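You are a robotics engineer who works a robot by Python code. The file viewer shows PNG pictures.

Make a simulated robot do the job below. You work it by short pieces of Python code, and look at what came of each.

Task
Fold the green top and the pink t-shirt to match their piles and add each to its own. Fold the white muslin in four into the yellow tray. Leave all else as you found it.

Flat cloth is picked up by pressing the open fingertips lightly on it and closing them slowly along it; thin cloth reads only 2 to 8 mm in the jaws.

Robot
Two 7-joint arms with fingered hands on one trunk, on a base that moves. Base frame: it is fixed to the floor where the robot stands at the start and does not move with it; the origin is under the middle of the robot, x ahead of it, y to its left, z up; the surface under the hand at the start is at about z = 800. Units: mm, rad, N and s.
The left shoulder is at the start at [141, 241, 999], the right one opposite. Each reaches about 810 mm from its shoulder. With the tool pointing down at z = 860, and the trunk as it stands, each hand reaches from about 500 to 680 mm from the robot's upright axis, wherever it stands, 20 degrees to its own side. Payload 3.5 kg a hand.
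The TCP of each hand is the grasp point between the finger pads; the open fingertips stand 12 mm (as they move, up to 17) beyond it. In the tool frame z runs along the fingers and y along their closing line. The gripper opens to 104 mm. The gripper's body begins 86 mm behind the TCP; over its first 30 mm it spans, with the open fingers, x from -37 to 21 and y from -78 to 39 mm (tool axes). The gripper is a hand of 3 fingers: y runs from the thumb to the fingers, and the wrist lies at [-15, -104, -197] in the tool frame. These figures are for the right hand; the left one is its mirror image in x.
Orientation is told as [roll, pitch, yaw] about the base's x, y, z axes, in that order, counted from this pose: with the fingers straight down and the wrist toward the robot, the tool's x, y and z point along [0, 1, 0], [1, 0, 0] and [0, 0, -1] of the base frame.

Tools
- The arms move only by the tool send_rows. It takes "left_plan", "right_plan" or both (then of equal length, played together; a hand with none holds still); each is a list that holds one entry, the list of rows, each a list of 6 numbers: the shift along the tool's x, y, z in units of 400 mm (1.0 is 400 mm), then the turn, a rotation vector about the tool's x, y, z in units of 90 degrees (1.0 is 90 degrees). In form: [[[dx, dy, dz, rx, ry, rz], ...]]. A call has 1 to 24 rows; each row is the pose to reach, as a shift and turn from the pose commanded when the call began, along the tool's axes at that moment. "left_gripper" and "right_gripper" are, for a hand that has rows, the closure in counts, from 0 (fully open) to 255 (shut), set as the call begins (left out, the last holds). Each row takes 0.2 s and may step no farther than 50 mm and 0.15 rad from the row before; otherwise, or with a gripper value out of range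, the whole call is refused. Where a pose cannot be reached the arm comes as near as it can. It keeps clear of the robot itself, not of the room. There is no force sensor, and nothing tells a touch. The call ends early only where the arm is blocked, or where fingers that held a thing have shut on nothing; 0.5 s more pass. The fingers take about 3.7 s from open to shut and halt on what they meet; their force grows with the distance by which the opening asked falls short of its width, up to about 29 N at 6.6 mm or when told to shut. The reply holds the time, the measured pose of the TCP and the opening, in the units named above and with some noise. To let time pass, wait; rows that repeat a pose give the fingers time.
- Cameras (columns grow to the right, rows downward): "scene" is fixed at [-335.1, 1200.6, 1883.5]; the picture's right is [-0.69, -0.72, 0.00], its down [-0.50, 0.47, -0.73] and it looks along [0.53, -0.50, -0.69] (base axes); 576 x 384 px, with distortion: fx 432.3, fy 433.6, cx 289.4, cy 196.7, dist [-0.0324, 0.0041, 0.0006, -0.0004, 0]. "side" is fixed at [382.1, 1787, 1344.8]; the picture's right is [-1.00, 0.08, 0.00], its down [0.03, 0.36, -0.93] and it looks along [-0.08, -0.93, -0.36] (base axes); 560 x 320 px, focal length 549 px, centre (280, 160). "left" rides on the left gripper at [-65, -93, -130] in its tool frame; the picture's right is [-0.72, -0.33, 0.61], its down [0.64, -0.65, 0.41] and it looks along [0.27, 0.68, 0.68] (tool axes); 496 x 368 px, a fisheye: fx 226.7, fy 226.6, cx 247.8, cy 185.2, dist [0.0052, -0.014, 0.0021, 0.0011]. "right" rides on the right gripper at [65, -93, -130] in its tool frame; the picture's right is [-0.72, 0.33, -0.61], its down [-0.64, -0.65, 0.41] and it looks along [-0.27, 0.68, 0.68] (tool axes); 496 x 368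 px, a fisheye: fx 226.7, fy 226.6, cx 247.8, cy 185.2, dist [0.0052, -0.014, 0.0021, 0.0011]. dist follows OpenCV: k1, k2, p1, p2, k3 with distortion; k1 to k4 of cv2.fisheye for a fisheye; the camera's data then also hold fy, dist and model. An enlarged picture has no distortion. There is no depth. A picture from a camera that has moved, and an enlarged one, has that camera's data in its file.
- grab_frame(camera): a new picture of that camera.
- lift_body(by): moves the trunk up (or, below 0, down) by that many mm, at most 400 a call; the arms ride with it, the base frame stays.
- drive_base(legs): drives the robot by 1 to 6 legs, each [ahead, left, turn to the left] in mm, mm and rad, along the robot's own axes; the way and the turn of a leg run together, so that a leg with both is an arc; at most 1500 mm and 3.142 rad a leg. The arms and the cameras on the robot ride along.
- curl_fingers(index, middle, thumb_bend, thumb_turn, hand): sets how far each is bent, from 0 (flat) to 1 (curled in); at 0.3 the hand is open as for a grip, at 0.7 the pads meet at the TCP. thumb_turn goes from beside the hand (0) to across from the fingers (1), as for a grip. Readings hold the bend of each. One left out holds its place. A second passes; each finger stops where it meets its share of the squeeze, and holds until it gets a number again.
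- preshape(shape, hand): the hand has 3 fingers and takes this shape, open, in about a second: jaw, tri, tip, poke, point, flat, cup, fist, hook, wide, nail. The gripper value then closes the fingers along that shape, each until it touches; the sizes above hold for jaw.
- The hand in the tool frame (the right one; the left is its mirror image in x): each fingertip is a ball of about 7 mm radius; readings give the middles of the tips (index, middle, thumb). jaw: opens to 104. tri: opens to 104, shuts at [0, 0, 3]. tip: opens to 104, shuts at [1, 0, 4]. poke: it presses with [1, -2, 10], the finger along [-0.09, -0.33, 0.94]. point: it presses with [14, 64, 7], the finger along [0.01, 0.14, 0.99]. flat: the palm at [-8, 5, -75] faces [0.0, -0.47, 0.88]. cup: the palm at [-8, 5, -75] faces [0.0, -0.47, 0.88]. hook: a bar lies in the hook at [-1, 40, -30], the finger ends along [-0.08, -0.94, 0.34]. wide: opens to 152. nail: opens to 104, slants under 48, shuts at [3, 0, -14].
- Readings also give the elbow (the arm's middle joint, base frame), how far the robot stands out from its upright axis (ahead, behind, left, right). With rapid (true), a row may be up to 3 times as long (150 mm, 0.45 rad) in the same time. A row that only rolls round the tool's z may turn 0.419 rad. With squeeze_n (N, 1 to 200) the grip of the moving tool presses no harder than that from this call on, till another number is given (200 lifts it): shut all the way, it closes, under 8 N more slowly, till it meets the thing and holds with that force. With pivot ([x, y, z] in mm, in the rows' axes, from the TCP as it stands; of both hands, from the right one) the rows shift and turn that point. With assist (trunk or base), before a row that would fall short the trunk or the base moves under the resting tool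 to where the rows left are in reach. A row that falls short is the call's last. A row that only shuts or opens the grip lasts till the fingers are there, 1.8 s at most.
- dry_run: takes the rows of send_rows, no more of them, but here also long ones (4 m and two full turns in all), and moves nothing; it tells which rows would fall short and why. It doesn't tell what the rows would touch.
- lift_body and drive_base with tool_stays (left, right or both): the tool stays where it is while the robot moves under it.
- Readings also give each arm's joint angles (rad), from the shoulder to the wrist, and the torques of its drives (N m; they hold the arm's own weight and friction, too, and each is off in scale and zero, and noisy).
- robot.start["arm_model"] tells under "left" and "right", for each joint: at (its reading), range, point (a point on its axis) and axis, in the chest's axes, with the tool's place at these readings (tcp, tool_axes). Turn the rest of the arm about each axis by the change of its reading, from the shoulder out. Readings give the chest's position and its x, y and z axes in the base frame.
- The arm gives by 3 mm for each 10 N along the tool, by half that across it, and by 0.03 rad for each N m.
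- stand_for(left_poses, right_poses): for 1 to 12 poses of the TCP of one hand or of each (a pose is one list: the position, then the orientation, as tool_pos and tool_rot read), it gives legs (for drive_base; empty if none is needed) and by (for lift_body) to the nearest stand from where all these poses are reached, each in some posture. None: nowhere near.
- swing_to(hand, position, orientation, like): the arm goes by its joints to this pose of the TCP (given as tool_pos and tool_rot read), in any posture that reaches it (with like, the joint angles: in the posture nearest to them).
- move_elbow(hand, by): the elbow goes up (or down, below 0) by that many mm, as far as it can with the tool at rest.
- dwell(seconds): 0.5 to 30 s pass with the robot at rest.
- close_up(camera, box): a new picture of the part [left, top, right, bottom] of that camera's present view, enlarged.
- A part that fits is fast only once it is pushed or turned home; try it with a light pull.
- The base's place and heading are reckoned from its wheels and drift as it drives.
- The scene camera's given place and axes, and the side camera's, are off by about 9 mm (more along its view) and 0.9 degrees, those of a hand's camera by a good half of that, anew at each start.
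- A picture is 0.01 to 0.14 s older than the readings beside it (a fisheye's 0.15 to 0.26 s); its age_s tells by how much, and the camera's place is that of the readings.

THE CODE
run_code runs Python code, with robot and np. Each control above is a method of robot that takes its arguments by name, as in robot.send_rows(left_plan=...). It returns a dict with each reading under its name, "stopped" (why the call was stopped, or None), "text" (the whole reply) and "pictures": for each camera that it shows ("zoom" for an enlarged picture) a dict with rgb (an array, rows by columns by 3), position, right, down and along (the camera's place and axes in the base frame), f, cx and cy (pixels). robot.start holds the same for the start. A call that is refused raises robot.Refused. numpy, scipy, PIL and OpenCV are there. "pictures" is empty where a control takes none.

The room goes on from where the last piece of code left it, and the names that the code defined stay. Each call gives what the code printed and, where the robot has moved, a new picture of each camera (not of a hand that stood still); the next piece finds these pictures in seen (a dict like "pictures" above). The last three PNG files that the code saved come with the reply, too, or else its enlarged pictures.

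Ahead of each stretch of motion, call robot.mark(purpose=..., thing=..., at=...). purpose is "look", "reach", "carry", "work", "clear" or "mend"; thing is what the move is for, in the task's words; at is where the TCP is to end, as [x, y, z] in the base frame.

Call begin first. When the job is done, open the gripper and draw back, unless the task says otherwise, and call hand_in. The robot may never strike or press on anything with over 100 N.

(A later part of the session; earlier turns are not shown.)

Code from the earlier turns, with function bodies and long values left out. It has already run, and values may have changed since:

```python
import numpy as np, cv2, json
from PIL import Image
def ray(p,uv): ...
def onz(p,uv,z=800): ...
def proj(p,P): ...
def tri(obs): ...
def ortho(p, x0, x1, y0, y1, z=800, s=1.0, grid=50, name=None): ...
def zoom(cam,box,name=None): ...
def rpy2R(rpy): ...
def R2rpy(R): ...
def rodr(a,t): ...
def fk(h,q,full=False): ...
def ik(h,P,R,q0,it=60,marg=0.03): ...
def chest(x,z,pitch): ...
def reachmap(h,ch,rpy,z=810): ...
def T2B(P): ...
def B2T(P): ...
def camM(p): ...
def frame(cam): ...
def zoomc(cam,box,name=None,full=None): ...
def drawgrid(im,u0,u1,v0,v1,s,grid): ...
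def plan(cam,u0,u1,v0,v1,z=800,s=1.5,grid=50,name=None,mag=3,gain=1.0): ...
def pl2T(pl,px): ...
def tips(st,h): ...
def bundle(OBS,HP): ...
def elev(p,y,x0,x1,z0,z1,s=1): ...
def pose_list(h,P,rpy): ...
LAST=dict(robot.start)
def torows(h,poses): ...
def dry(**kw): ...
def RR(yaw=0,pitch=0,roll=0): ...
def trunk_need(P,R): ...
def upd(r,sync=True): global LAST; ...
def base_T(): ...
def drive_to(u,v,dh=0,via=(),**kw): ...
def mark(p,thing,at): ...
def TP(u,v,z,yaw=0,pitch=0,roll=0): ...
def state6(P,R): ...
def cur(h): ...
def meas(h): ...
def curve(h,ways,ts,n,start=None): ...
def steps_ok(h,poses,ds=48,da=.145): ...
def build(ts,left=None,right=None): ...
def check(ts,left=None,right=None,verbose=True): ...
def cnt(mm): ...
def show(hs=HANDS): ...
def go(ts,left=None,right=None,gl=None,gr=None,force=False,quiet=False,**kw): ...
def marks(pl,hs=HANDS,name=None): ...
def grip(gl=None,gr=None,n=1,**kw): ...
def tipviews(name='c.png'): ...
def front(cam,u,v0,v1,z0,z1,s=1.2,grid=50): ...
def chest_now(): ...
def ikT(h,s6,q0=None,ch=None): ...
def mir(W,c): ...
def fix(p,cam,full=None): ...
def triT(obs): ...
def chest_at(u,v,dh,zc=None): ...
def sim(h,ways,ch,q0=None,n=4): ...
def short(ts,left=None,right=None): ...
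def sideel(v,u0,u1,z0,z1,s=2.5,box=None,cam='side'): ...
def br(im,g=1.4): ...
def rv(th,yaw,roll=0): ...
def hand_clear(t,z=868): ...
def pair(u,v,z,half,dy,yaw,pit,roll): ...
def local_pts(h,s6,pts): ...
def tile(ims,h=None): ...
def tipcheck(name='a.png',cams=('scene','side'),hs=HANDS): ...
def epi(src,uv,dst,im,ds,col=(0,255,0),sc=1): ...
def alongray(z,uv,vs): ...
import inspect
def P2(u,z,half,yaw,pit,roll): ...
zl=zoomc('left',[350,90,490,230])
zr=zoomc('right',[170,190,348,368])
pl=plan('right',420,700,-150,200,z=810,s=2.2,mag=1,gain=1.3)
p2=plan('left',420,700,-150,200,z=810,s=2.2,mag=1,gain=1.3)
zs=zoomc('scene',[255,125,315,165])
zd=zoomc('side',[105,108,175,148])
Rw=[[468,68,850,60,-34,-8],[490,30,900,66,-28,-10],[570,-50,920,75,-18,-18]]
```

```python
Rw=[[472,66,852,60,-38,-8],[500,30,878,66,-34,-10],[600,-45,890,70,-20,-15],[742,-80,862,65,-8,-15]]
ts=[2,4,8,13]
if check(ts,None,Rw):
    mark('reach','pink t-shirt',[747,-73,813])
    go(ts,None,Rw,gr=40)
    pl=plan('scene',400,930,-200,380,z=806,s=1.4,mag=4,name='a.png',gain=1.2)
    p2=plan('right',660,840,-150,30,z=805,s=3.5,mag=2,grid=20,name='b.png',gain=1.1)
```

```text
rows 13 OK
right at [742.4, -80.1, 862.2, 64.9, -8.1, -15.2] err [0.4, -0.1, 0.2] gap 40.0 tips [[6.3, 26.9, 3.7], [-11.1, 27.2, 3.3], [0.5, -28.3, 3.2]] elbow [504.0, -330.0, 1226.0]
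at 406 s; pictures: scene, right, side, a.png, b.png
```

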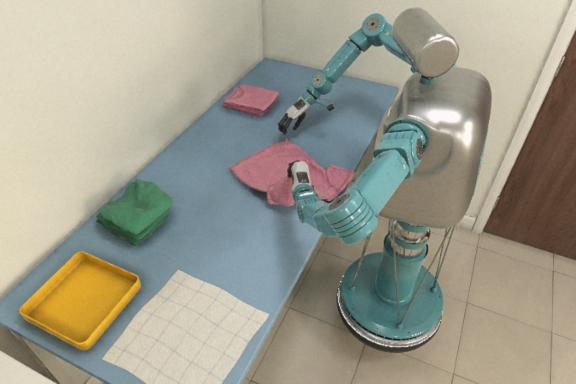

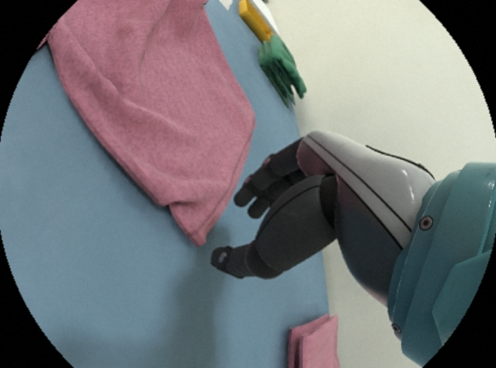

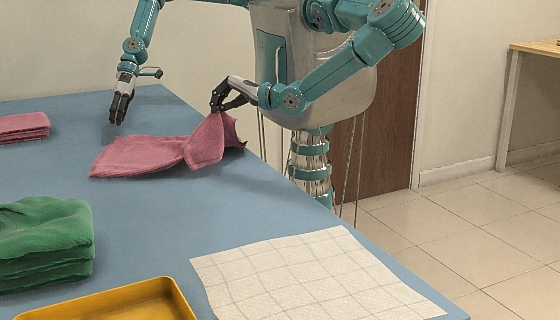

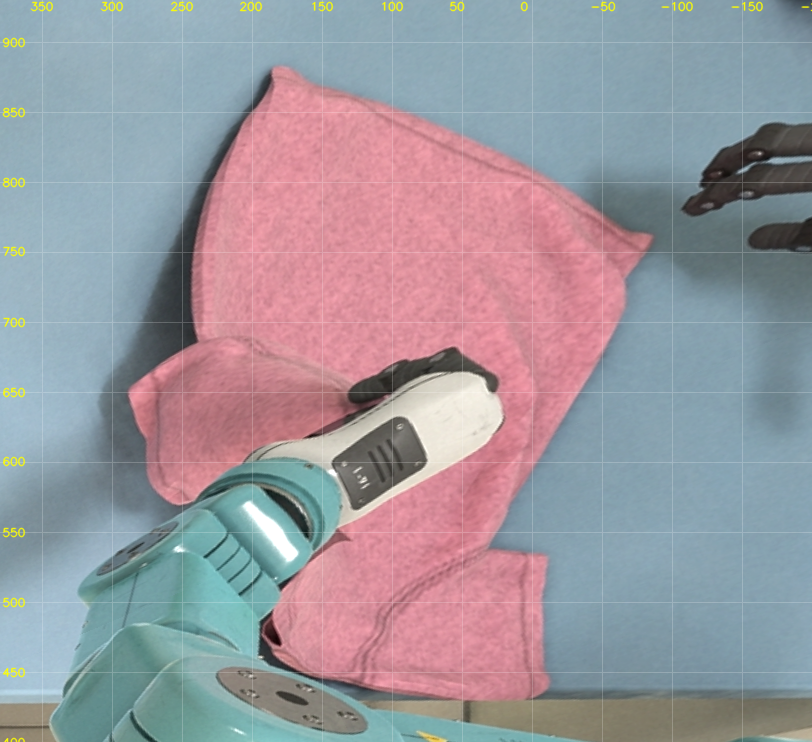

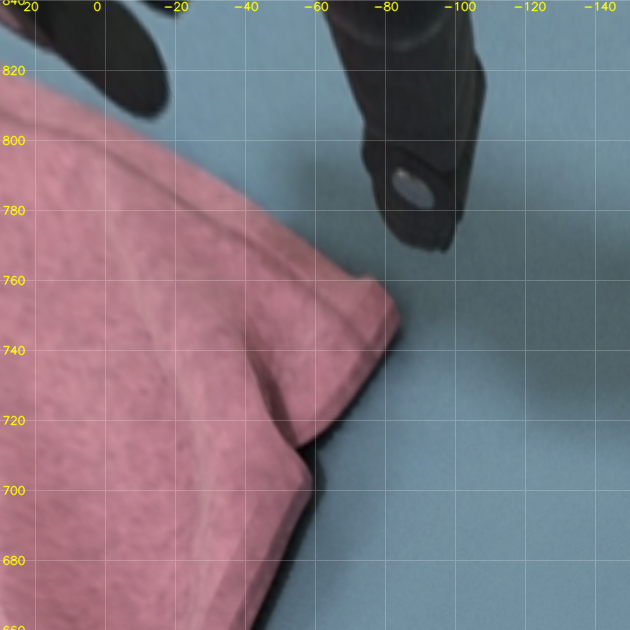

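```python
go([2,4],None,[[738,-69,830,60,-4,-12],[738,-68,814,58,-3,-12]],gr=36,quiet=True)
go([3,7],None,[[740,-65,812.8,58,-3,-12],[742,-62,812.8,58,-3,-12]],gr=0)
grip(None,0)
z=zoom('right',[170,150,330,310],'a.png')
```

```text
right at [741.8, -62.7, 813.8, 57.9, -3.0, -11.7] err [-0.2, -0.7, 1.0] gap 0.0 tips [[5.9, 0.9, 2.9], [-11.3, -0.1, 3.9], [-1.6, -7.4, 3.4]] elbow [527.0, -281.0, 1211.0]
t 411.0 stopped None
right at [741.8, -62.7, 813.8, 57.9, -3.0, -11.7] err [-0.2, -0.7, 1.0] gap 0.0 tips [[5.9, 0.9, 2.9], [-11.3, -0.1, 3.9], [-1.6, -7.4, 3.4]] elbow [527.0, -281.0, 1211.0]
at 411 s; pictures: scene, right, side, a.png
```

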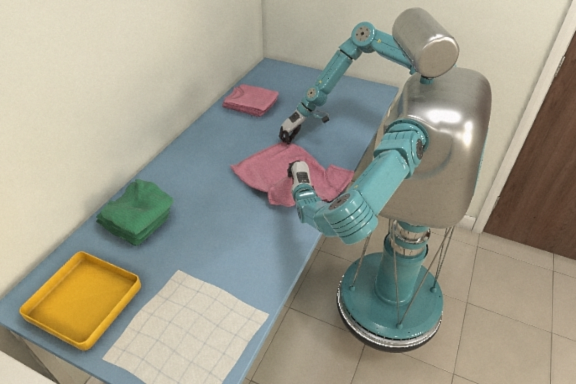

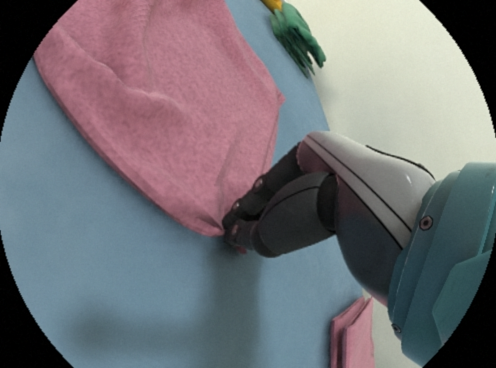

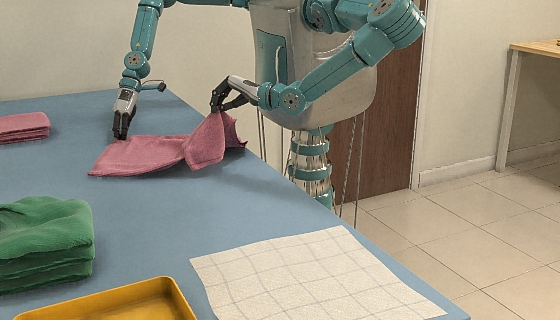

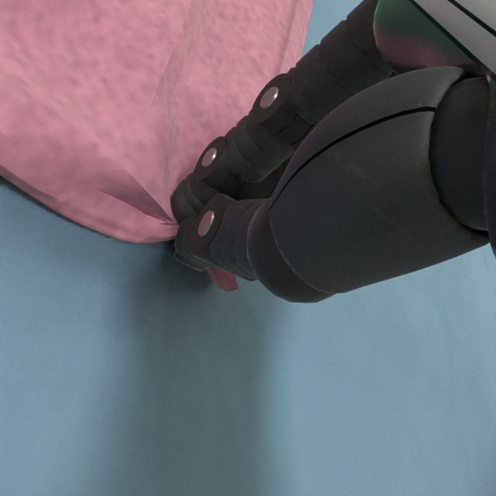

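```python
Lw=[[565,270,958,-62,-48,15],[556,245,938,-58,-48,15],[538,200,890,-48,-47,14],[524,160,848,-40,-46,10],[518,150,830,-36,-44,8]]
for yw,ro in ((80,-32),(74,-30),(68,-28),(62,-25)):
    Rw=[[798,-78,818,62,-8,-18],[830,-88,818,min(68,yw),-10,-22],[862,-100,818,min(74,yw),-12,ro+4],[878,-116,818,yw,-14,ro],[880,-120,818,yw,-14,ro]]
    print([round(np.linalg.norm(np.array(a[:3])-b[:3])) for a,b in zip(Lw,Rw)], yw)
    ts=[3,5,8,11,12]
    if check(ts,Lw,Rw): break
```

```text
[442, 448, 447, 450, 452] 80
rows 12 OK
at 411 s; pictures: scene, side
```

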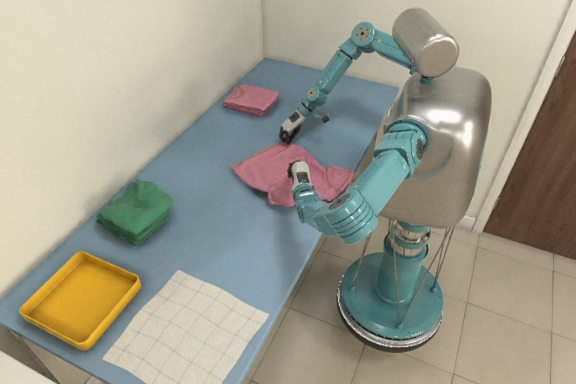

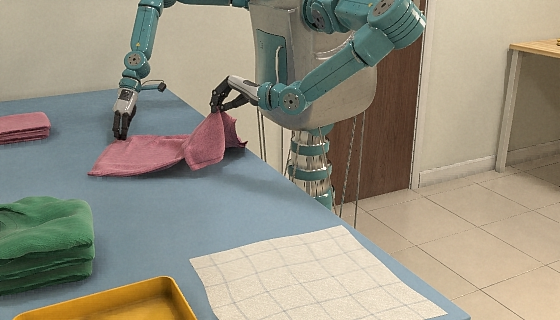

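```python
mark('work','pink t-shirt',[880,-120,818])
go([3,5,8],Lw[:3],Rw[:3])
pl=plan('scene',400,930,-200,380,z=806,s=1.4,mag=4,name='a.png',gain=1.2)
a=zoom('side',[70,80,270,220])['rgb']; Image.fromarray(a).save('b.png')
```

```text
left at [537.2, 199.9, 890.1, -48.1, -46.8, 14.2] err [-0.8, -0.1, 0.1] gap 0.0 tips [[-7.5, 5.7, 4.8], [11.1, -2.1, 2.5], [-3.3, -5.4, 5.2]] elbow [190.0, 540.0, 1017.0]
right at [862.2, -100.6, 817.6, 73.9, -12.0, -28.0] err [0.2, -0.6, -0.4] gap 0.0 tips [[5.9, 0.9, 2.9], [-11.3, -0.1, 3.9], [-0.9, -5.4, 3.8]] elbow [515.0, -288.0, 1111.0]
at 414 s; pictures: scene, right, left, side, a.png, b.png
```

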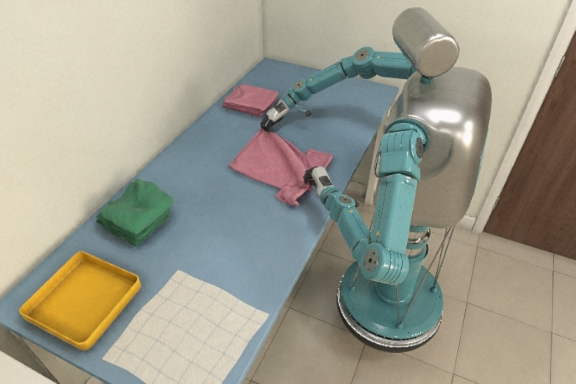

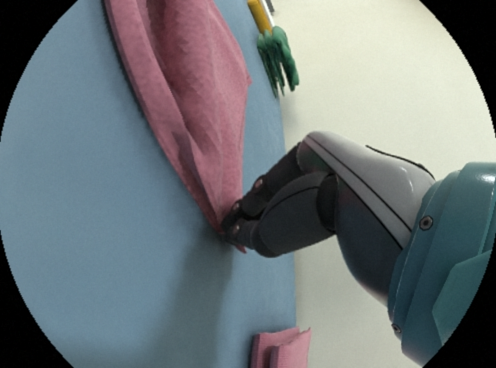

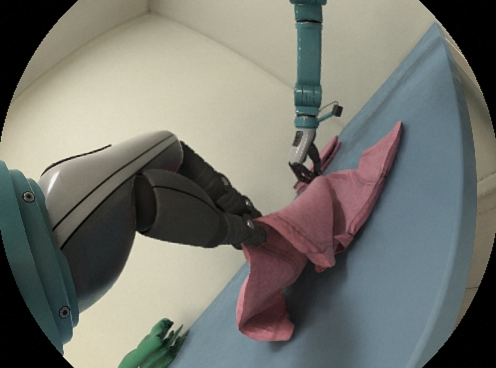

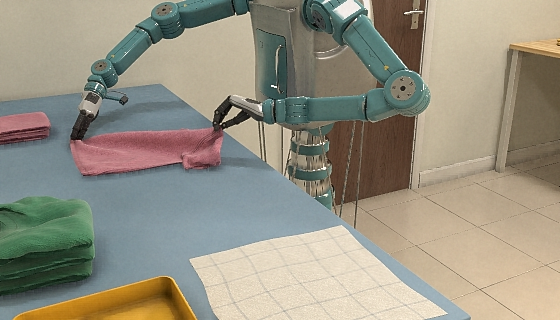

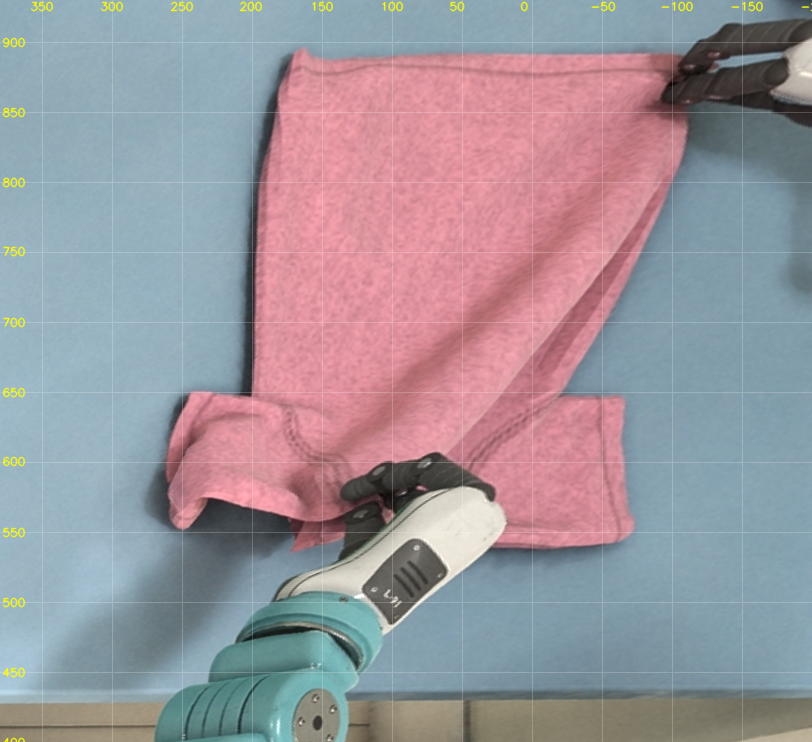

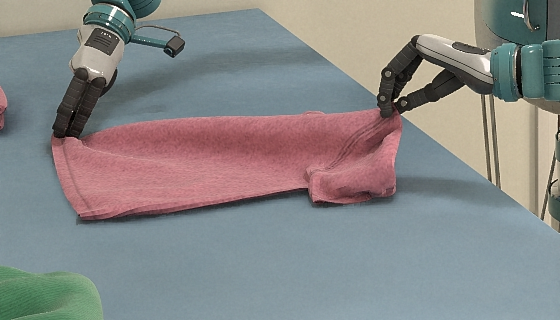

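```python
mark('clear','pink t-shirt',[858,-106,860])
grip(None,36)
Rw=[[858,-106,852,74,-12,-26],[760,-110,880,80,-14,-18],[600,-85,868,88,-12,-4],[566,-72,850,90,-8,0]]
ts=[2,5,9,11]
if check(ts,None,Rw):
    mark('reach','pink t-shirt',[566,-64,813])
    go(ts,None,Rw,gr=38)
    p2=plan('right',490,690,-130,70,z=805,s=3.2,mag=2,grid=20,name='b.png',gain=1.1)
    pl=plan('scene',400,930,-200,380,z=806,s=1.4,mag=4,name='a.png',gain=1.2)
```

```text
t 415.5 stopped None
right at [862.4, -100.5, 817.7, 73.9, -12.0, -28.0] err [0.4, -0.5, -0.3] gap 35.6 tips [[5.5, 24.7, 3.8], [-11.2, 25.8, 4.0], [-1.1, -26.2, 2.6]] elbow [515.0, -287.0, 1111.0]
rows 11 OK
right at [566.2, -72.8, 849.8, 90.0, -8.1, 0.2] err [0.2, -0.8, -0.2] gap 35.9 tips [[6.3, 26.4, 4.0], [-10.6, 26.5, 3.8], [-0.4, -26.6, 2.7]] elbow [476.0, -372.0, 1227.0]
at 418 s; pictures: scene, right, side, b.png, a.png
```

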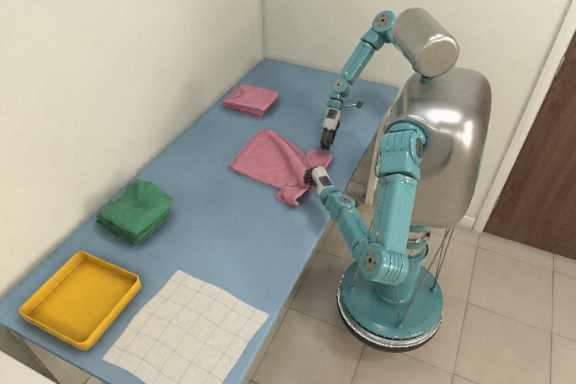

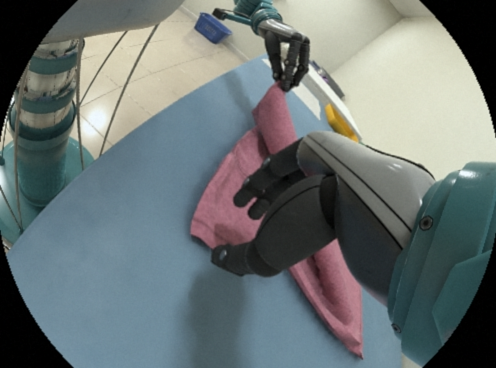

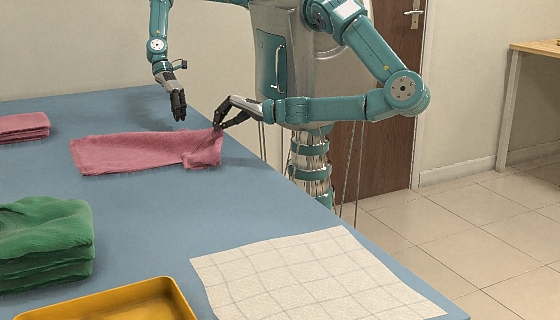

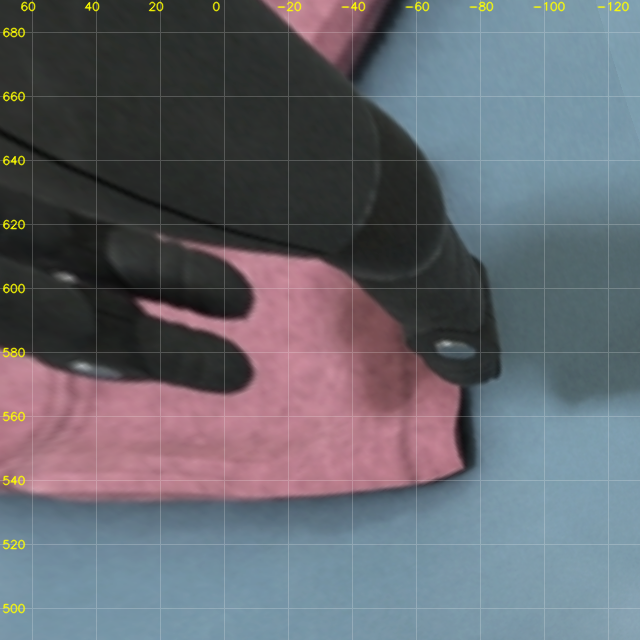

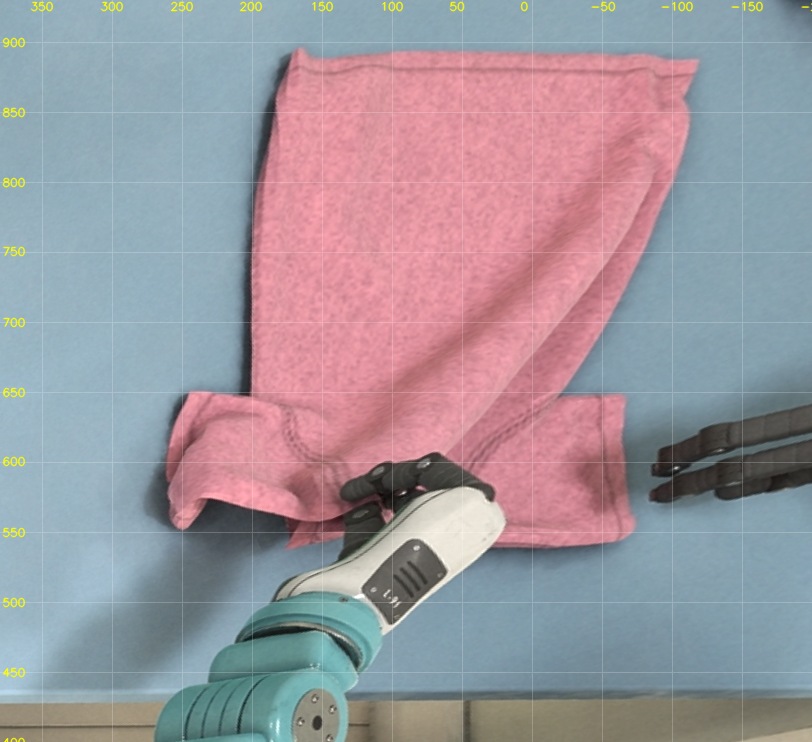

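```python
go([2,3],None,[[564,-68,826,90,-4,0],[564,-68,814,90,-3,0]],quiet=True)
go([3,7],None,[[564,-64,812.8,90,-3,0],[564,-60,812.8,90,-3,0]],gr=0)
z=zoom('right',[170,150,330,310],'a.png')
```

```text
right at [564.4, -60.6, 814.0, 90.0, -3.1, -0.2] err [0.4, -0.6, 1.2] gap 0.0 tips [[6.8, 0.3, 3.8], [-6.8, 2.4, 3.8], [-0.7, -6.3, 3.9]] elbow [500.0, -338.0, 1219.0]
at 423 s; pictures: scene, right, side, a.png
```

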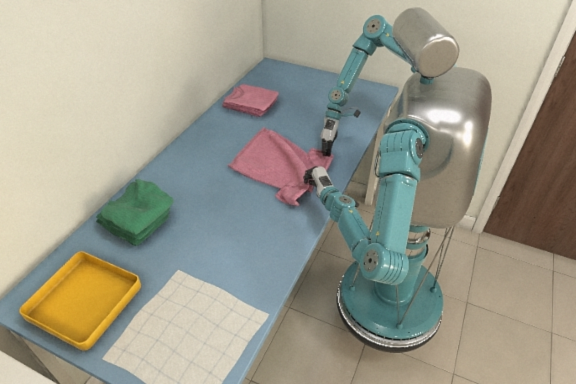

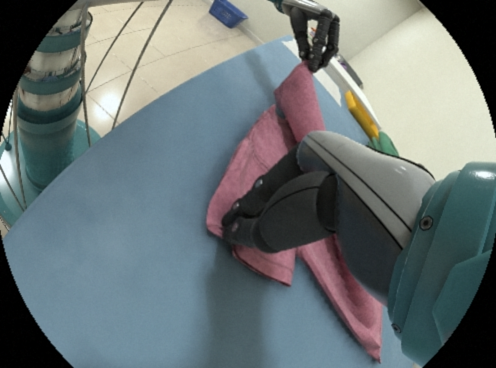

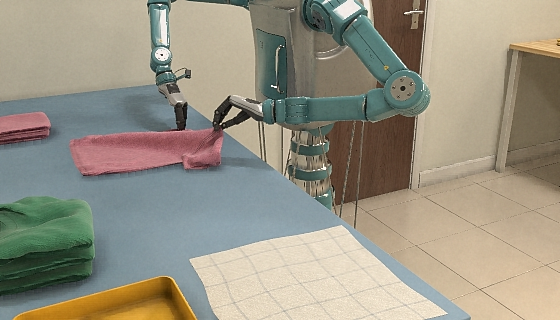

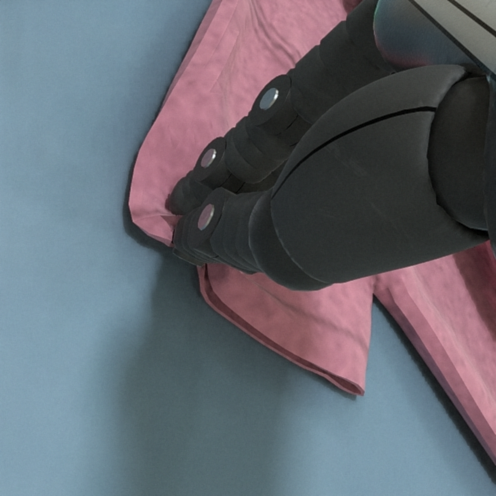

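```python
mark('work','pink t-shirt',[562,-185,822])
Lw=[[535,196,886,-46,-47,14],[528,186,868,-40,-46,12],[522,180,848,-32,-46,10]]
Rw=[[560,-100,822,92,-12,0],[558,-150,824,96,-22,0],[558,-180,822,100,-28,0]]
go([3,6,8],Lw,Rw)
pl=plan('scene',400,930,-260,340,z=806,s=1.4,mag=4,name='a.png',gain=1.2)
a=zoom('side',[60,90,260,210])['rgb']; Image.fromarray(a).save('b.png')
```

```text
left at [521.4, 180.4, 848.1, -32.1, -45.8, 10.1] err [-0.6, 0.4, 0.1] gap 0.0 tips [[-7.5, 5.7, 4.8], [10.5, -3.7, 3.1], [-3.3, -5.4, 5.2]] elbow [156.0, 489.0, 970.0]
right at [558.8, -180.5, 821.4, 100.0, -28.1, 0.1] err [0.8, -0.5, -0.6] gap 0.0 tips [[6.8, 0.3, 3.8], [-6.8, 2.4, 3.8], [-0.7, -6.3, 3.9]] elbow [409.0, -433.0, 1131.0]
at 426 s; pictures: scene, right, left, side, a.png, b.png
```

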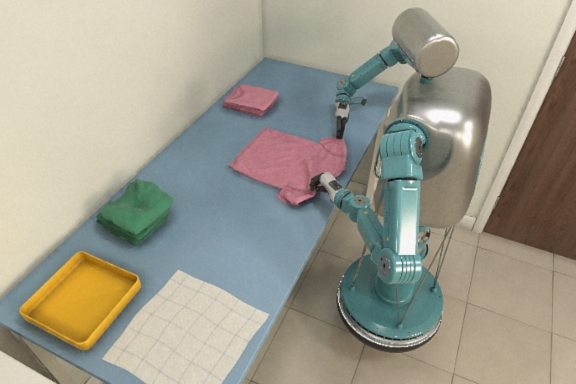

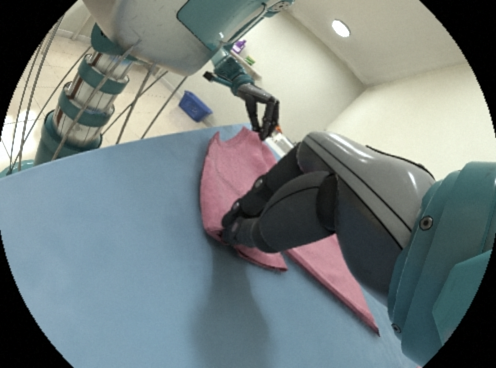

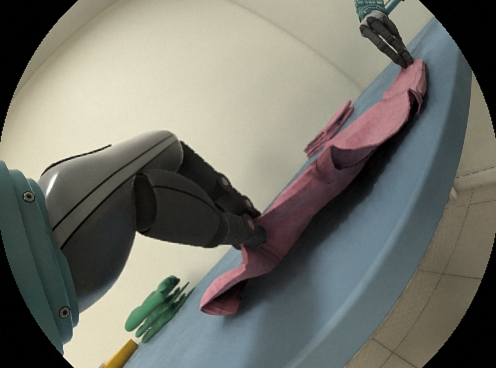

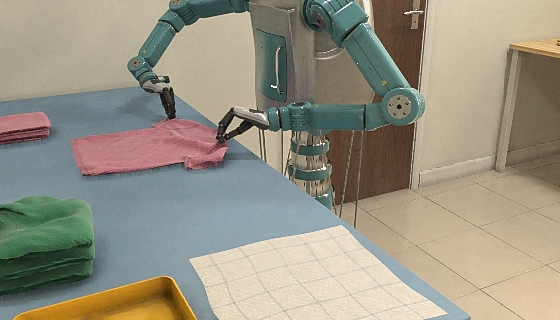

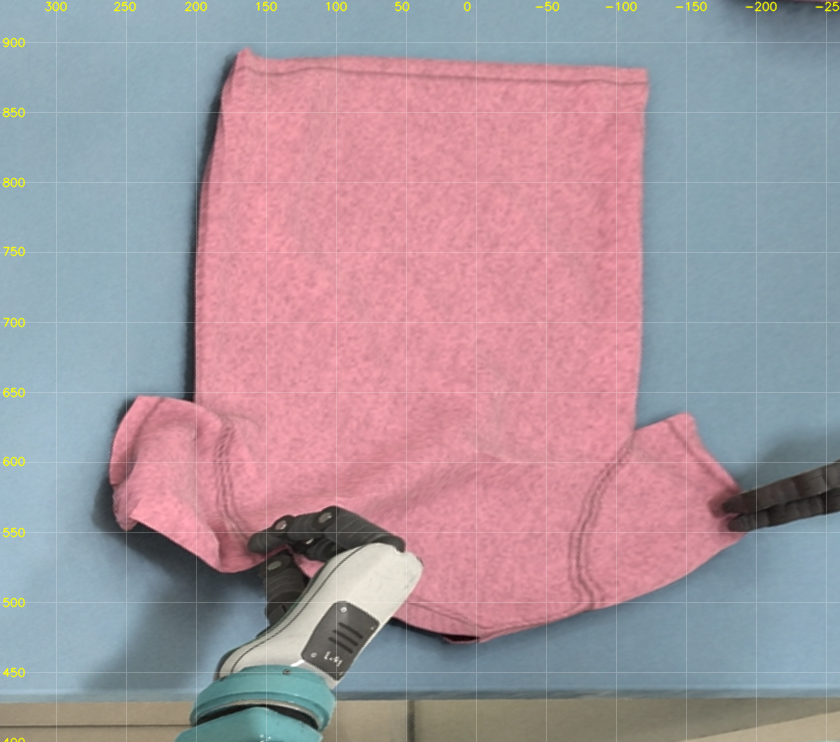

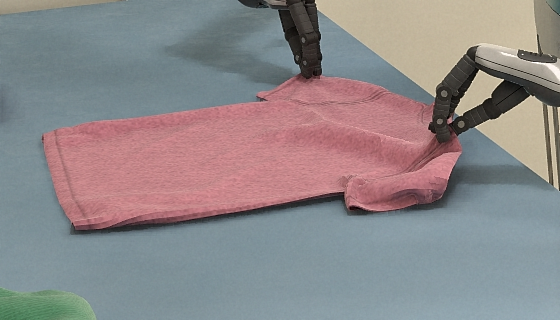

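```python
mark('work','pink t-shirt',[504,177,828])
go([3],[[504,178,827,-22,-44,6]],None,quiet=True)
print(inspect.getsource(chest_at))
for bu,bv in ((200,0),(220,0),(220,40),(235,0),(235,40),(220,80)):
    ch=chest_at(bu,bv)
    Rn=[[559,-180,821,100,-28,0],[560,-140,900,95,-10,0],[560,-40,935,90,15,0],[560,50,890,88,35,0],[560,85,828,85,45,0]]
    Lf=[[865,-108,813,-90,0,22],[865,-90,845,-90,-10,22],[865,-46,865,-90,-25,20],[865,-5,845,-90,-38,20],[865,14,826,-90,-42,20]]
    print(bu,bv,sim('right',Rn,ch)); print('     ',sim('left',Lf,ch))
```

```text
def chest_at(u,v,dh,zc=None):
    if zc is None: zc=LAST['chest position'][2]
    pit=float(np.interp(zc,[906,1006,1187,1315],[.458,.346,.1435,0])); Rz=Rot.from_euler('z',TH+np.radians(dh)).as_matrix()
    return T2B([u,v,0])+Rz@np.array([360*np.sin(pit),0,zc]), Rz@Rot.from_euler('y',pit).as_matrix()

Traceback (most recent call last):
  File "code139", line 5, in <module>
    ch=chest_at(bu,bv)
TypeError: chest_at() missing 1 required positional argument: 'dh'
at 427 s; pictures: scene, left, side
```

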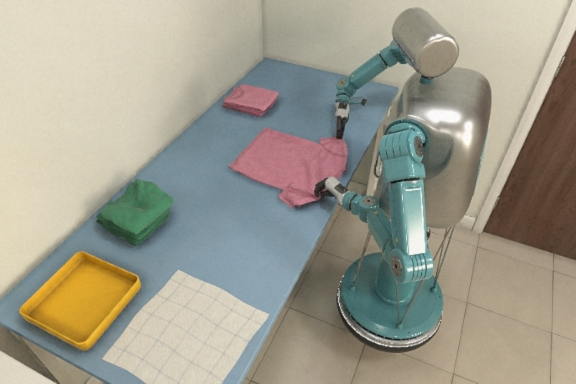

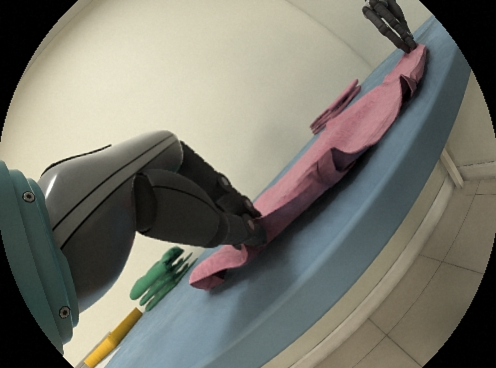

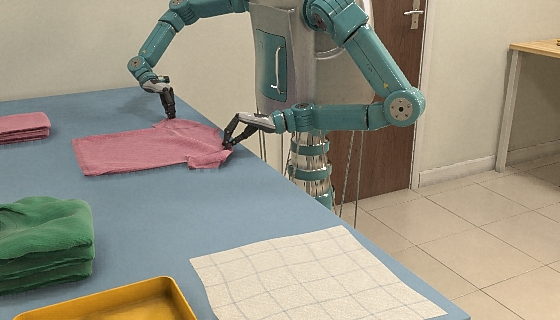

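```python
for bu,bv in ((200,0),(220,0),(220,40),(235,0),(235,40),(220,80)):
    ch=chest_at(bu,bv,0)
    Rn=[[559,-180,821,100,-28,0],[560,-140,900,95,-10,0],[560,-40,935,90,15,0],[560,50,890,88,35,0],[560,85,828,85,45,0]]
    Lf=[[865,-108,813,-90,0,22],[865,-90,845,-90,-10,22],[865,-46,865,-90,-25,20],[865,-5,845,-90,-38,20],[865,14,826,-90,-42,20]]
    print(bu,bv,sim('right',Rn,ch)); print('     ',sim('left',Lf,ch,q0=None))
pl=plan('scene',440,920,-240,320,z=806,s=1.6,mag=4,name='a.png',gain=1.2)
zs=zoomc('scene',[272,175,332,215]); zd=zoomc('side',[175,135,245,175])
Image.fromarray(tile([br(zs['rgb'],1.15),br(zd['rgb'],1.15)])).save('b.png')
```

```text
200 0 ['ok(j4 1.69 m3 0.46)', 'ok(j4 2.12 m3 0.11)', 'ok(j4 2.09 m3 0.05)', 'ok(j4 1.60 m2 0.00)', 'NO(j4 1.15 m7 0.00)']
      ['NO(j4 0.03 m4 0.00)', 'NO(j4 0.05 m4 0.02)', 'NO(j4 0.20 m4 0.16)', 'NO(j4 0.05 m4 0.02)', 'NO(j4 0.05 m4 0.02)']
220 0 ['ok(j4 1.77 m3 0.44)', 'ok(j4 2.19 m3 0.07)', 'ok(j4 2.17 m3 0.08)', 'ok(j4 1.67 m2 0.00)', 'NO(j4 1.11 m2 0.00)']
      ['NO(j4 0.33 m2 0.14)', 'NO(j4 0.51 m2 0.29)', 'ok(j4 0.69 m2 0.49)', 'ok(j4 0.39 m4 0.36)', 'NO(j4 0.09 m4 0.06)']
220 40 ['ok(j4 1.71 m3 0.43)', 'ok(j4 2.17 m3 0.16)', 'ok(j4 2.24 m3 0.06)', 'ok(j4 1.81 m7 0.00)', 'NO(j4 1.38 m2 0.00)']
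      ['NO(j4 0.33 m2 0.11)', 'NO(j4 0.27 m2 0.10)', 'NO(j4 0.54 m2 0.33)', 'NO(j4 0.20 m4 0.16)', 'NO(j4 0.08 m4 0.04)']
235 0 ['ok(j4 1.82 m3 0.42)', 'ok(j4 2.25 m3 0.03)', 'ok(j4 2.22 m7 0.00)', 'NO(j4 1.71 m2 0.00)', 'NO(j4 1.19 m2 0.00)']
      ['NO(j4 0.20 m2 0.07)', 'ok(j4 0.73 m2 0.40)', 'ok(j4 0.86 m2 0.59)', 'ok(j4 0.66 m5 0.54)', 'ok(j4 0.36 m4 0.33)']
235 40 ['ok(j4 1.76 m3 0.42)', 'ok(j4 2.22 m3 0.15)', 'ok(j4 2.29 m7 0.00)', 'ok(j4 1.86 m7 0.00)', 'NO(j4 1.43 m2 0.00)']
      ['NO(j4 0.33 m2 0.09)', 'NO(j4 0.46 m2 0.19)', 'ok(j4 0.75 m2 0.44)', 'ok(j4 0.59 m2 0.45)', 'NO(j4 0.20 m4 0.16)']
220 80 ['ok(j4 1.62 m3 0.43)', 'ok(j4 2.12 m3 0.28)', 'ok(j4 2.29 m7 0.04)', 'ok(j4 1.93 m7 0.01)', 'NO(j4 1.56 m2 0.00)']
      ['NO(j4 0.13 m2 0.00)', 'NO(j4 0.13 m2 0.00)', 'NO(j4 0.20 m2 0.13)', 'NO(j4 0.07 m4 0.03)', 'NO(j4 0.07 m4 0.03)']
at 428 s; pictures: a.png, b.png
```

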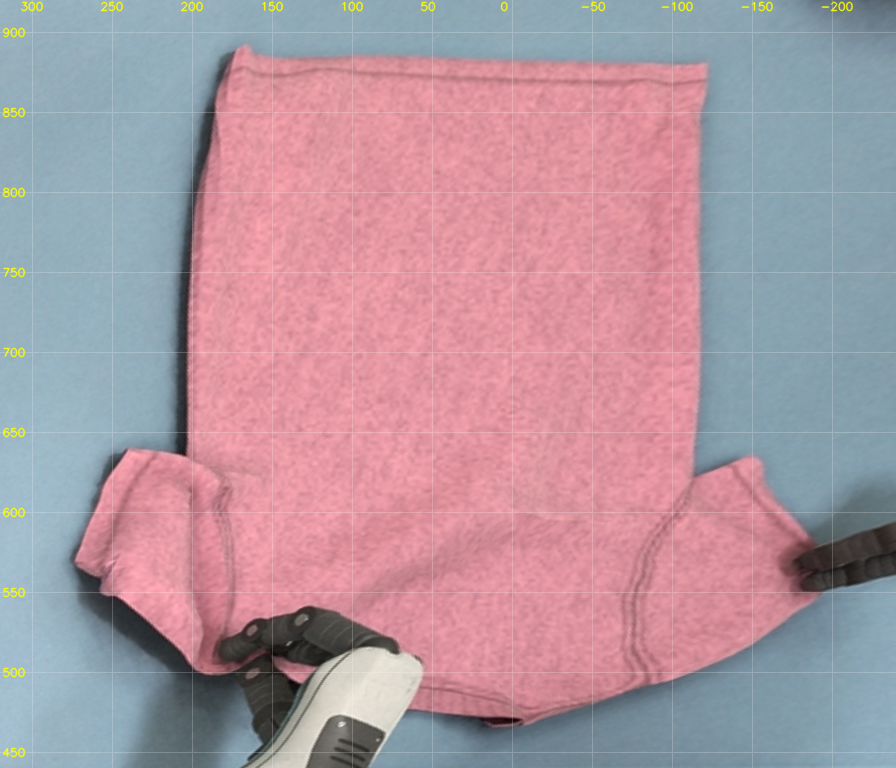

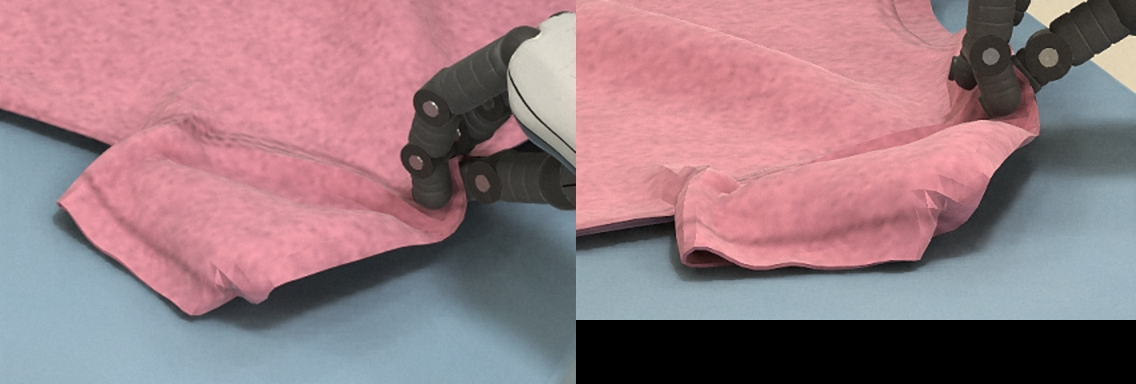

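```python
def foldpath(vf,un,rn,uf,rf,sg,zend=826):
    # sg=+1: right side folds to +v (near=left, far=right); sg=-1 mirror
    N=[];F=[]
    for th,pn,pf in ((0,0,0),(35,-4,6),(70,-14,18),(105,-26,30),(140,-36,42),(165,-42,47),(180,-42,48)):
        t=np.radians(th); k=1-0.05*np.sin(t)
        zn=813+(zend-813)*th/180+rn*0.92*np.sin(t); zf=813+(zend-813)*th/180+rf*0.85*np.sin(t)
        N.append([un,vf-sg*rn*np.cos(t),zn,-90*sg,pn,0]); F.append([uf,vf-sg*rf*np.cos(t),zf,90*sg,pf,-22*sg])
    return N,F
N,F=foldpath(-46,578,126,860,62,1)
qL=np.array(LAST['left_joint angles']); 
for bu,bv in ((215,-40),(215,0),(230,-40),(230,0),(230,40),(245,-20),(245,20)):
    ch=chest_at(bu,bv,0)
    print(bu,bv,'N',sim('left',N,ch)); print('      F',sim('right',F,ch))
```

```text
215 -40 N ['ok(j4 1.62 m2 0.51)', 'ok(j4 1.83 m2 0.63)', 'ok(j4 2.06 m4 0.46)', 'ok(j4 2.13 m4 0.38)', 'ok(j4 1.99 m4 0.52)', 'ok(j4 1.80 m5 0.52)', 'ok(j4 1.70 m5 0.52)']
      F ['ok(j4 0.88 m3 0.35)', 'ok(j4 0.95 m3 0.19)', 'ok(j4 0.85 m3 0.00)', 'ok(j4 0.35 m3 0.00)', 'NO(j4 0.32 m2 0.00)', 'NO(j4 0.38 m2 0.00)', 'NO(j4 0.38 m2 0.00)']
215 0 N ['ok(j4 1.47 m2 0.38)', 'ok(j4 1.71 m2 0.49)', 'ok(j4 1.98 m4 0.54)', 'ok(j4 2.11 m4 0.41)', 'ok(j4 2.01 m4 0.50)', 'ok(j4 1.83 m5 0.67)', 'ok(j4 1.74 m5 0.66)']
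      F ['ok(j4 0.91 m3 0.38)', 'ok(j4 1.01 m3 0.22)', 'ok(j4 0.96 m3 0.00)', 'ok(j4 0.69 m3 0.00)', 'NO(j4 0.33 m2 0.02)', 'NO(j4 0.33 m2 0.06)', 'NO(j4 0.33 m2 0.08)']
230 -40 N ['ok(j4 1.67 m2 0.52)', 'ok(j4 1.88 m2 0.63)', 'ok(j4 2.11 m4 0.40)', 'ok(j4 2.19 m4 0.32)', 'ok(j4 2.05 m4 0.46)', 'ok(j4 1.85 m5 0.52)', 'ok(j4 1.76 m5 0.51)']
      F ['ok(j4 1.01 m3 0.31)', 'ok(j4 1.08 m3 0.15)', 'ok(j4 0.99 m3 0.00)', 'ok(j4 0.65 m3 0.00)', 'NO(j4 0.35 m2 0.00)', 'NO(j4 0.40 m2 0.00)', 'NO(j4 0.41 m2 0.00)']
230 0 N ['ok(j4 1.53 m2 0.38)', 'ok(j4 1.76 m2 0.49)', 'ok(j4 2.03 m4 0.48)', 'ok(j4 2.16 m4 0.35)', 'ok(j4 2.06 m4 0.45)', 'ok(j4 1.88 m4 0.63)', 'ok(j4 1.79 m5 0.66)']
      F ['ok(j4 1.05 m3 0.35)', 'ok(j4 1.12 m3 0.18)', 'ok(j4 1.09 m3 0.00)', 'ok(j4 0.86 m3 0.00)', 'NO(j4 0.24 m2 0.00)', 'NO(j4 0.31 m2 0.00)', 'NO(j4 0.32 m2 0.00)']
230 40 N ['ok(j4 1.37 m2 0.24)', 'ok(j4 1.62 m2 0.35)', 'ok(j4 1.93 m4 0.58)', 'ok(j4 2.12 m4 0.40)', 'ok(j4 2.06 m4 0.45)', 'ok(j4 1.89 m4 0.62)', 'ok(j4 1.80 m4 0.71)']
      F ['ok(j4 1.05 m3 0.38)', 'ok(j4 1.15 m3 0.21)', 'ok(j4 1.15 m3 0.00)', 'ok(j4 1.00 m3 0.00)', 'ok(j4 0.62 m3 0.00)', 'NO(j4 0.21 m2 0.00)', 'NO(j4 0.21 m2 0.00)']
245 -20 N ['ok(j4 1.65 m2 0.45)', 'ok(j4 1.87 m2 0.55)', 'ok(j4 2.13 m4 0.39)', 'ok(j4 2.23 m4 0.28)', 'ok(j4 2.11 m4 0.40)', 'ok(j4 1.92 m4 0.59)', 'ok(j4 1.82 m5 0.59)']
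      F ['ok(j4 1.14 m3 0.30)', 'ok(j4 1.21 m3 0.13)', 'ok(j4 1.15 m3 0.00)', 'ok(j4 0.91 m3 0.00)', 'NO(j4 0.32 m2 0.00)', 'NO(j4 0.39 m2 0.00)', 'NO(j4 0.39 m2 0.00)']
245 20 N ['ok(j4 1.50 m2 0.32)', 'ok(j4 1.74 m2 0.41)', 'ok(j4 2.04 m4 0.48)', 'ok(j4 2.20 m4 0.32)', 'ok(j4 2.12 m4 0.40)', 'ok(j4 1.94 m4 0.57)', 'ok(j4 1.85 m4 0.67)']
      F ['ok(j4 1.16 m3 0.33)', 'ok(j4 1.24 m3 0.16)', 'ok(j4 1.23 m3 0.00)', 'ok(j4 1.05 m3 0.00)', 'ok(j4 0.67 m3 0.00)', 'NO(j4 0.28 m2 0.00)', 'NO(j4 0.29 m2 0.00)']
at 428 s; pictures: none, as the robot has not moved
```

```python
N,F=foldpath(-46,578,126,858,62,1)
F=[f[:4]+[f[4]*42/48,-26] for f in F]
for bu,bv in ((230,50),(230,80),(245,45),(245,70),(255,45)):
    ch=chest_at(bu,bv,0)
    print(bu,bv,'N',sim('left',N,ch)); print('      F',sim('right',F,ch))
print(LAST['chest position'])
```

```text
230 50 N ['ok(j4 1.32 m2 0.20)', 'ok(j4 1.58 m2 0.31)', 'ok(j4 1.91 m2 0.57)', 'ok(j4 2.10 m4 0.41)', 'ok(j4 2.05 m4 0.46)', 'ok(j4 1.89 m4 0.62)', 'ok(j4 1.80 m4 0.71)']
      F ['ok(j4 1.14 m3 0.39)', 'ok(j4 1.24 m3 0.20)', 'ok(j4 1.27 m3 0.00)', 'ok(j4 1.17 m3 0.00)', 'ok(j4 0.94 m3 0.00)', 'ok(j4 0.76 m3 0.00)', 'ok(j4 0.68 m3 0.00)']
230 80 N ['ok(j4 1.17 m2 0.09)', 'ok(j4 1.46 m2 0.21)', 'ok(j4 1.82 m2 0.47)', 'ok(j4 2.05 m4 0.46)', 'ok(j4 2.03 m4 0.48)', 'ok(j4 1.89 m4 0.63)', 'ok(j4 1.80 m4 0.72)']
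      F ['ok(j4 1.13 m3 0.42)', 'ok(j4 1.24 m3 0.24)', 'ok(j4 1.29 m3 0.00)', 'ok(j4 1.22 m3 0.00)', 'ok(j4 1.04 m3 0.00)', 'ok(j4 0.90 m3 0.00)', 'ok(j4 0.84 m3 0.00)']
245 45 N ['ok(j4 1.40 m2 0.23)', 'ok(j4 1.65 m2 0.33)', 'ok(j4 1.97 m4 0.54)', 'ok(j4 2.16 m4 0.35)', 'ok(j4 2.11 m4 0.40)', 'ok(j4 1.94 m4 0.57)', 'ok(j4 1.85 m4 0.66)']
      F ['ok(j4 1.25 m3 0.35)', 'ok(j4 1.34 m3 0.16)', 'ok(j4 1.36 m3 0.00)', 'ok(j4 1.25 m3 0.00)', 'ok(j4 1.04 m3 0.00)', 'ok(j4 0.88 m3 0.00)', 'ok(j4 0.81 m3 0.00)']
245 70 N ['ok(j4 1.28 m2 0.13)', 'ok(j4 1.56 m2 0.24)', 'ok(j4 1.90 m2 0.50)', 'ok(j4 2.12 m4 0.39)', 'ok(j4 2.10 m4 0.42)', 'ok(j4 1.94 m4 0.57)', 'ok(j4 1.85 m4 0.66)']
      F ['ok(j4 1.23 m3 0.38)', 'ok(j4 1.34 m3 0.18)', 'ok(j4 1.38 m3 0.00)', 'ok(j4 1.30 m3 0.00)', 'ok(j4 1.12 m3 0.00)', 'ok(j4 0.98 m3 0.00)', 'ok(j4 0.93 m3 0.00)']
255 45 N ['ok(j4 1.43 m2 0.23)', 'ok(j4 1.69 m2 0.32)', 'ok(j4 2.01 m4 0.51)', 'ok(j4 2.20 m4 0.32)', 'ok(j4 2.14 m4 0.37)', 'ok(j4 1.98 m4 0.54)', 'ok(j4 1.89 m4 0.63)']
      F ['ok(j4 1.31 m3 0.33)', 'ok(j4 1.40 m3 0.13)', 'ok(j4 1.41 m3 0.00)', 'ok(j4 1.32 m3 0.00)', 'ok(j4 1.11 m3 0.00)', 'ok(j4 0.96 m3 0.00)', 'ok(j4 0.90 m3 0.00)']
[186.4, 131.3, 1187.1]
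at 428 s; pictures: none, as the robot has not moved
```

```python
mark('clear','pink t-shirt',[520,120,880])
grip(34,36)
Lw=[[497,180,852,-26,-40,6],[515,130,880,-50,-28,4],[520,20,885,-80,-18,0]]
Rw=[[559,-186,850,100,-26,0],[620,-170,880,96,-16,-8],[740,-130,880,92,-8,-18]]
ts=[2,6,11]
if check(ts,Lw,Rw):
    go(ts,Lw,Rw,gl=36,gr=36,quiet=True)
    mark('reach','pink t-shirt',[578,-168,813])
    drive_to(235,42,0)
    show()
    pl=plan('scene',440,920,-240,320,z=806,s=1.6,mag=4,name='a.png',gain=1.2)
```

```text
t 428.9 stopped None
left at [503.0, 178.7, 827.4, -22.0, -43.7, 6.0] err [-1.0, 0.7, 0.4] gap 34.0 tips [[-6.1, 24.3, 3.3], [11.1, 24.0, 3.7], [-0.6, -23.4, 2.6]] elbow [129.0, 462.0, 960.0]
right at [558.7, -179.8, 822.8, 100.0, -28.1, 0.2] err [0.7, 0.2, 0.8] gap 35.6 tips [[6.3, 25.0, 4.4], [-10.7, 24.9, 4.0], [-0.7, -23.8, 1.8]] elbow [409.0, -433.0, 1131.0]
rows 12 ['left hand would fall short: row 5 (row 5: joint 4 at its end (1 is at the shoulder); short by 9.0 mm and 0.07 rad; another posture of the arm reaches the last pose; with assist the robot looks for a place from which the rows are in reach)']
at 429 s; pictures: scene, right, left, side
```

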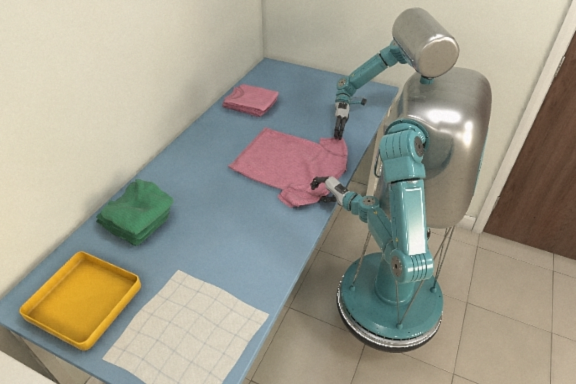

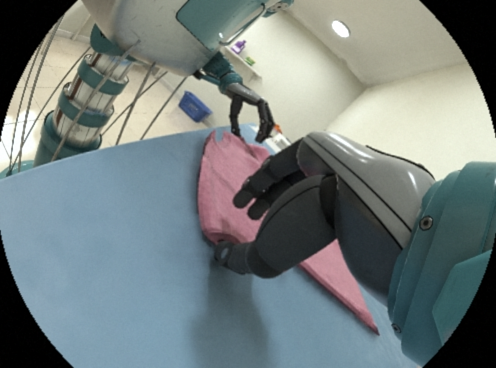

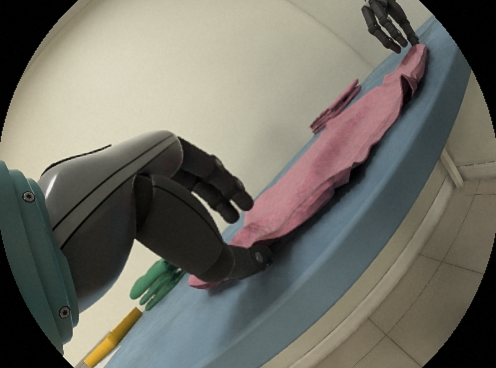

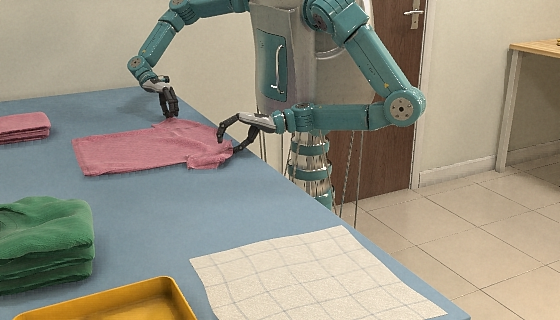

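```python
Lw=[[494,178,848,-28,-42,6],[515,110,868,-56,-34,4],[520,-20,875,-82,-20,0]]
Rw=[[559,-188,848,100,-26,0],[620,-170,878,96,-16,-8],[770,-128,872,92,-8,-22]]
ts=[2,6,11]
if check(ts,Lw,Rw):
    go(ts,Lw,Rw,gl=36,gr=36,quiet=True)
    mark('reach','pink t-shirt',[578,-168,813])
    drive_to(235,42,0)
    show()
    pl=plan('scene',440,920,-240,320,z=806,s=1.6,mag=4,name='a.png',gain=1.2)
```

```text
rows 12 OK
base [2.324e+02 4.170e+01 2.000e-01] stopped None
left at [584.2, -26.6, 874.5, -81.2, -19.9, 0.0] err [0.0, 0.0, 0.0] gap 36.6 tips [[-5.4, 25.1, 3.8], [11.1, 24.0, 3.7], [-0.5, -26.1, 2.7]] elbow [557.0, 412.0, 1081.0]
right at [836.1, -132.4, 871.5, 92.6, -8.2, -21.8] err [0.0, 0.0, 0.0] gap 35.2 tips [[6.3, 25.0, 4.4], [-10.7, 24.9, 4.0], [0.3, -26.3, 2.6]] elbow [554.0, -371.0, 1167.0]
at 433 s; pictures: scene, right, left, side, a.png
```

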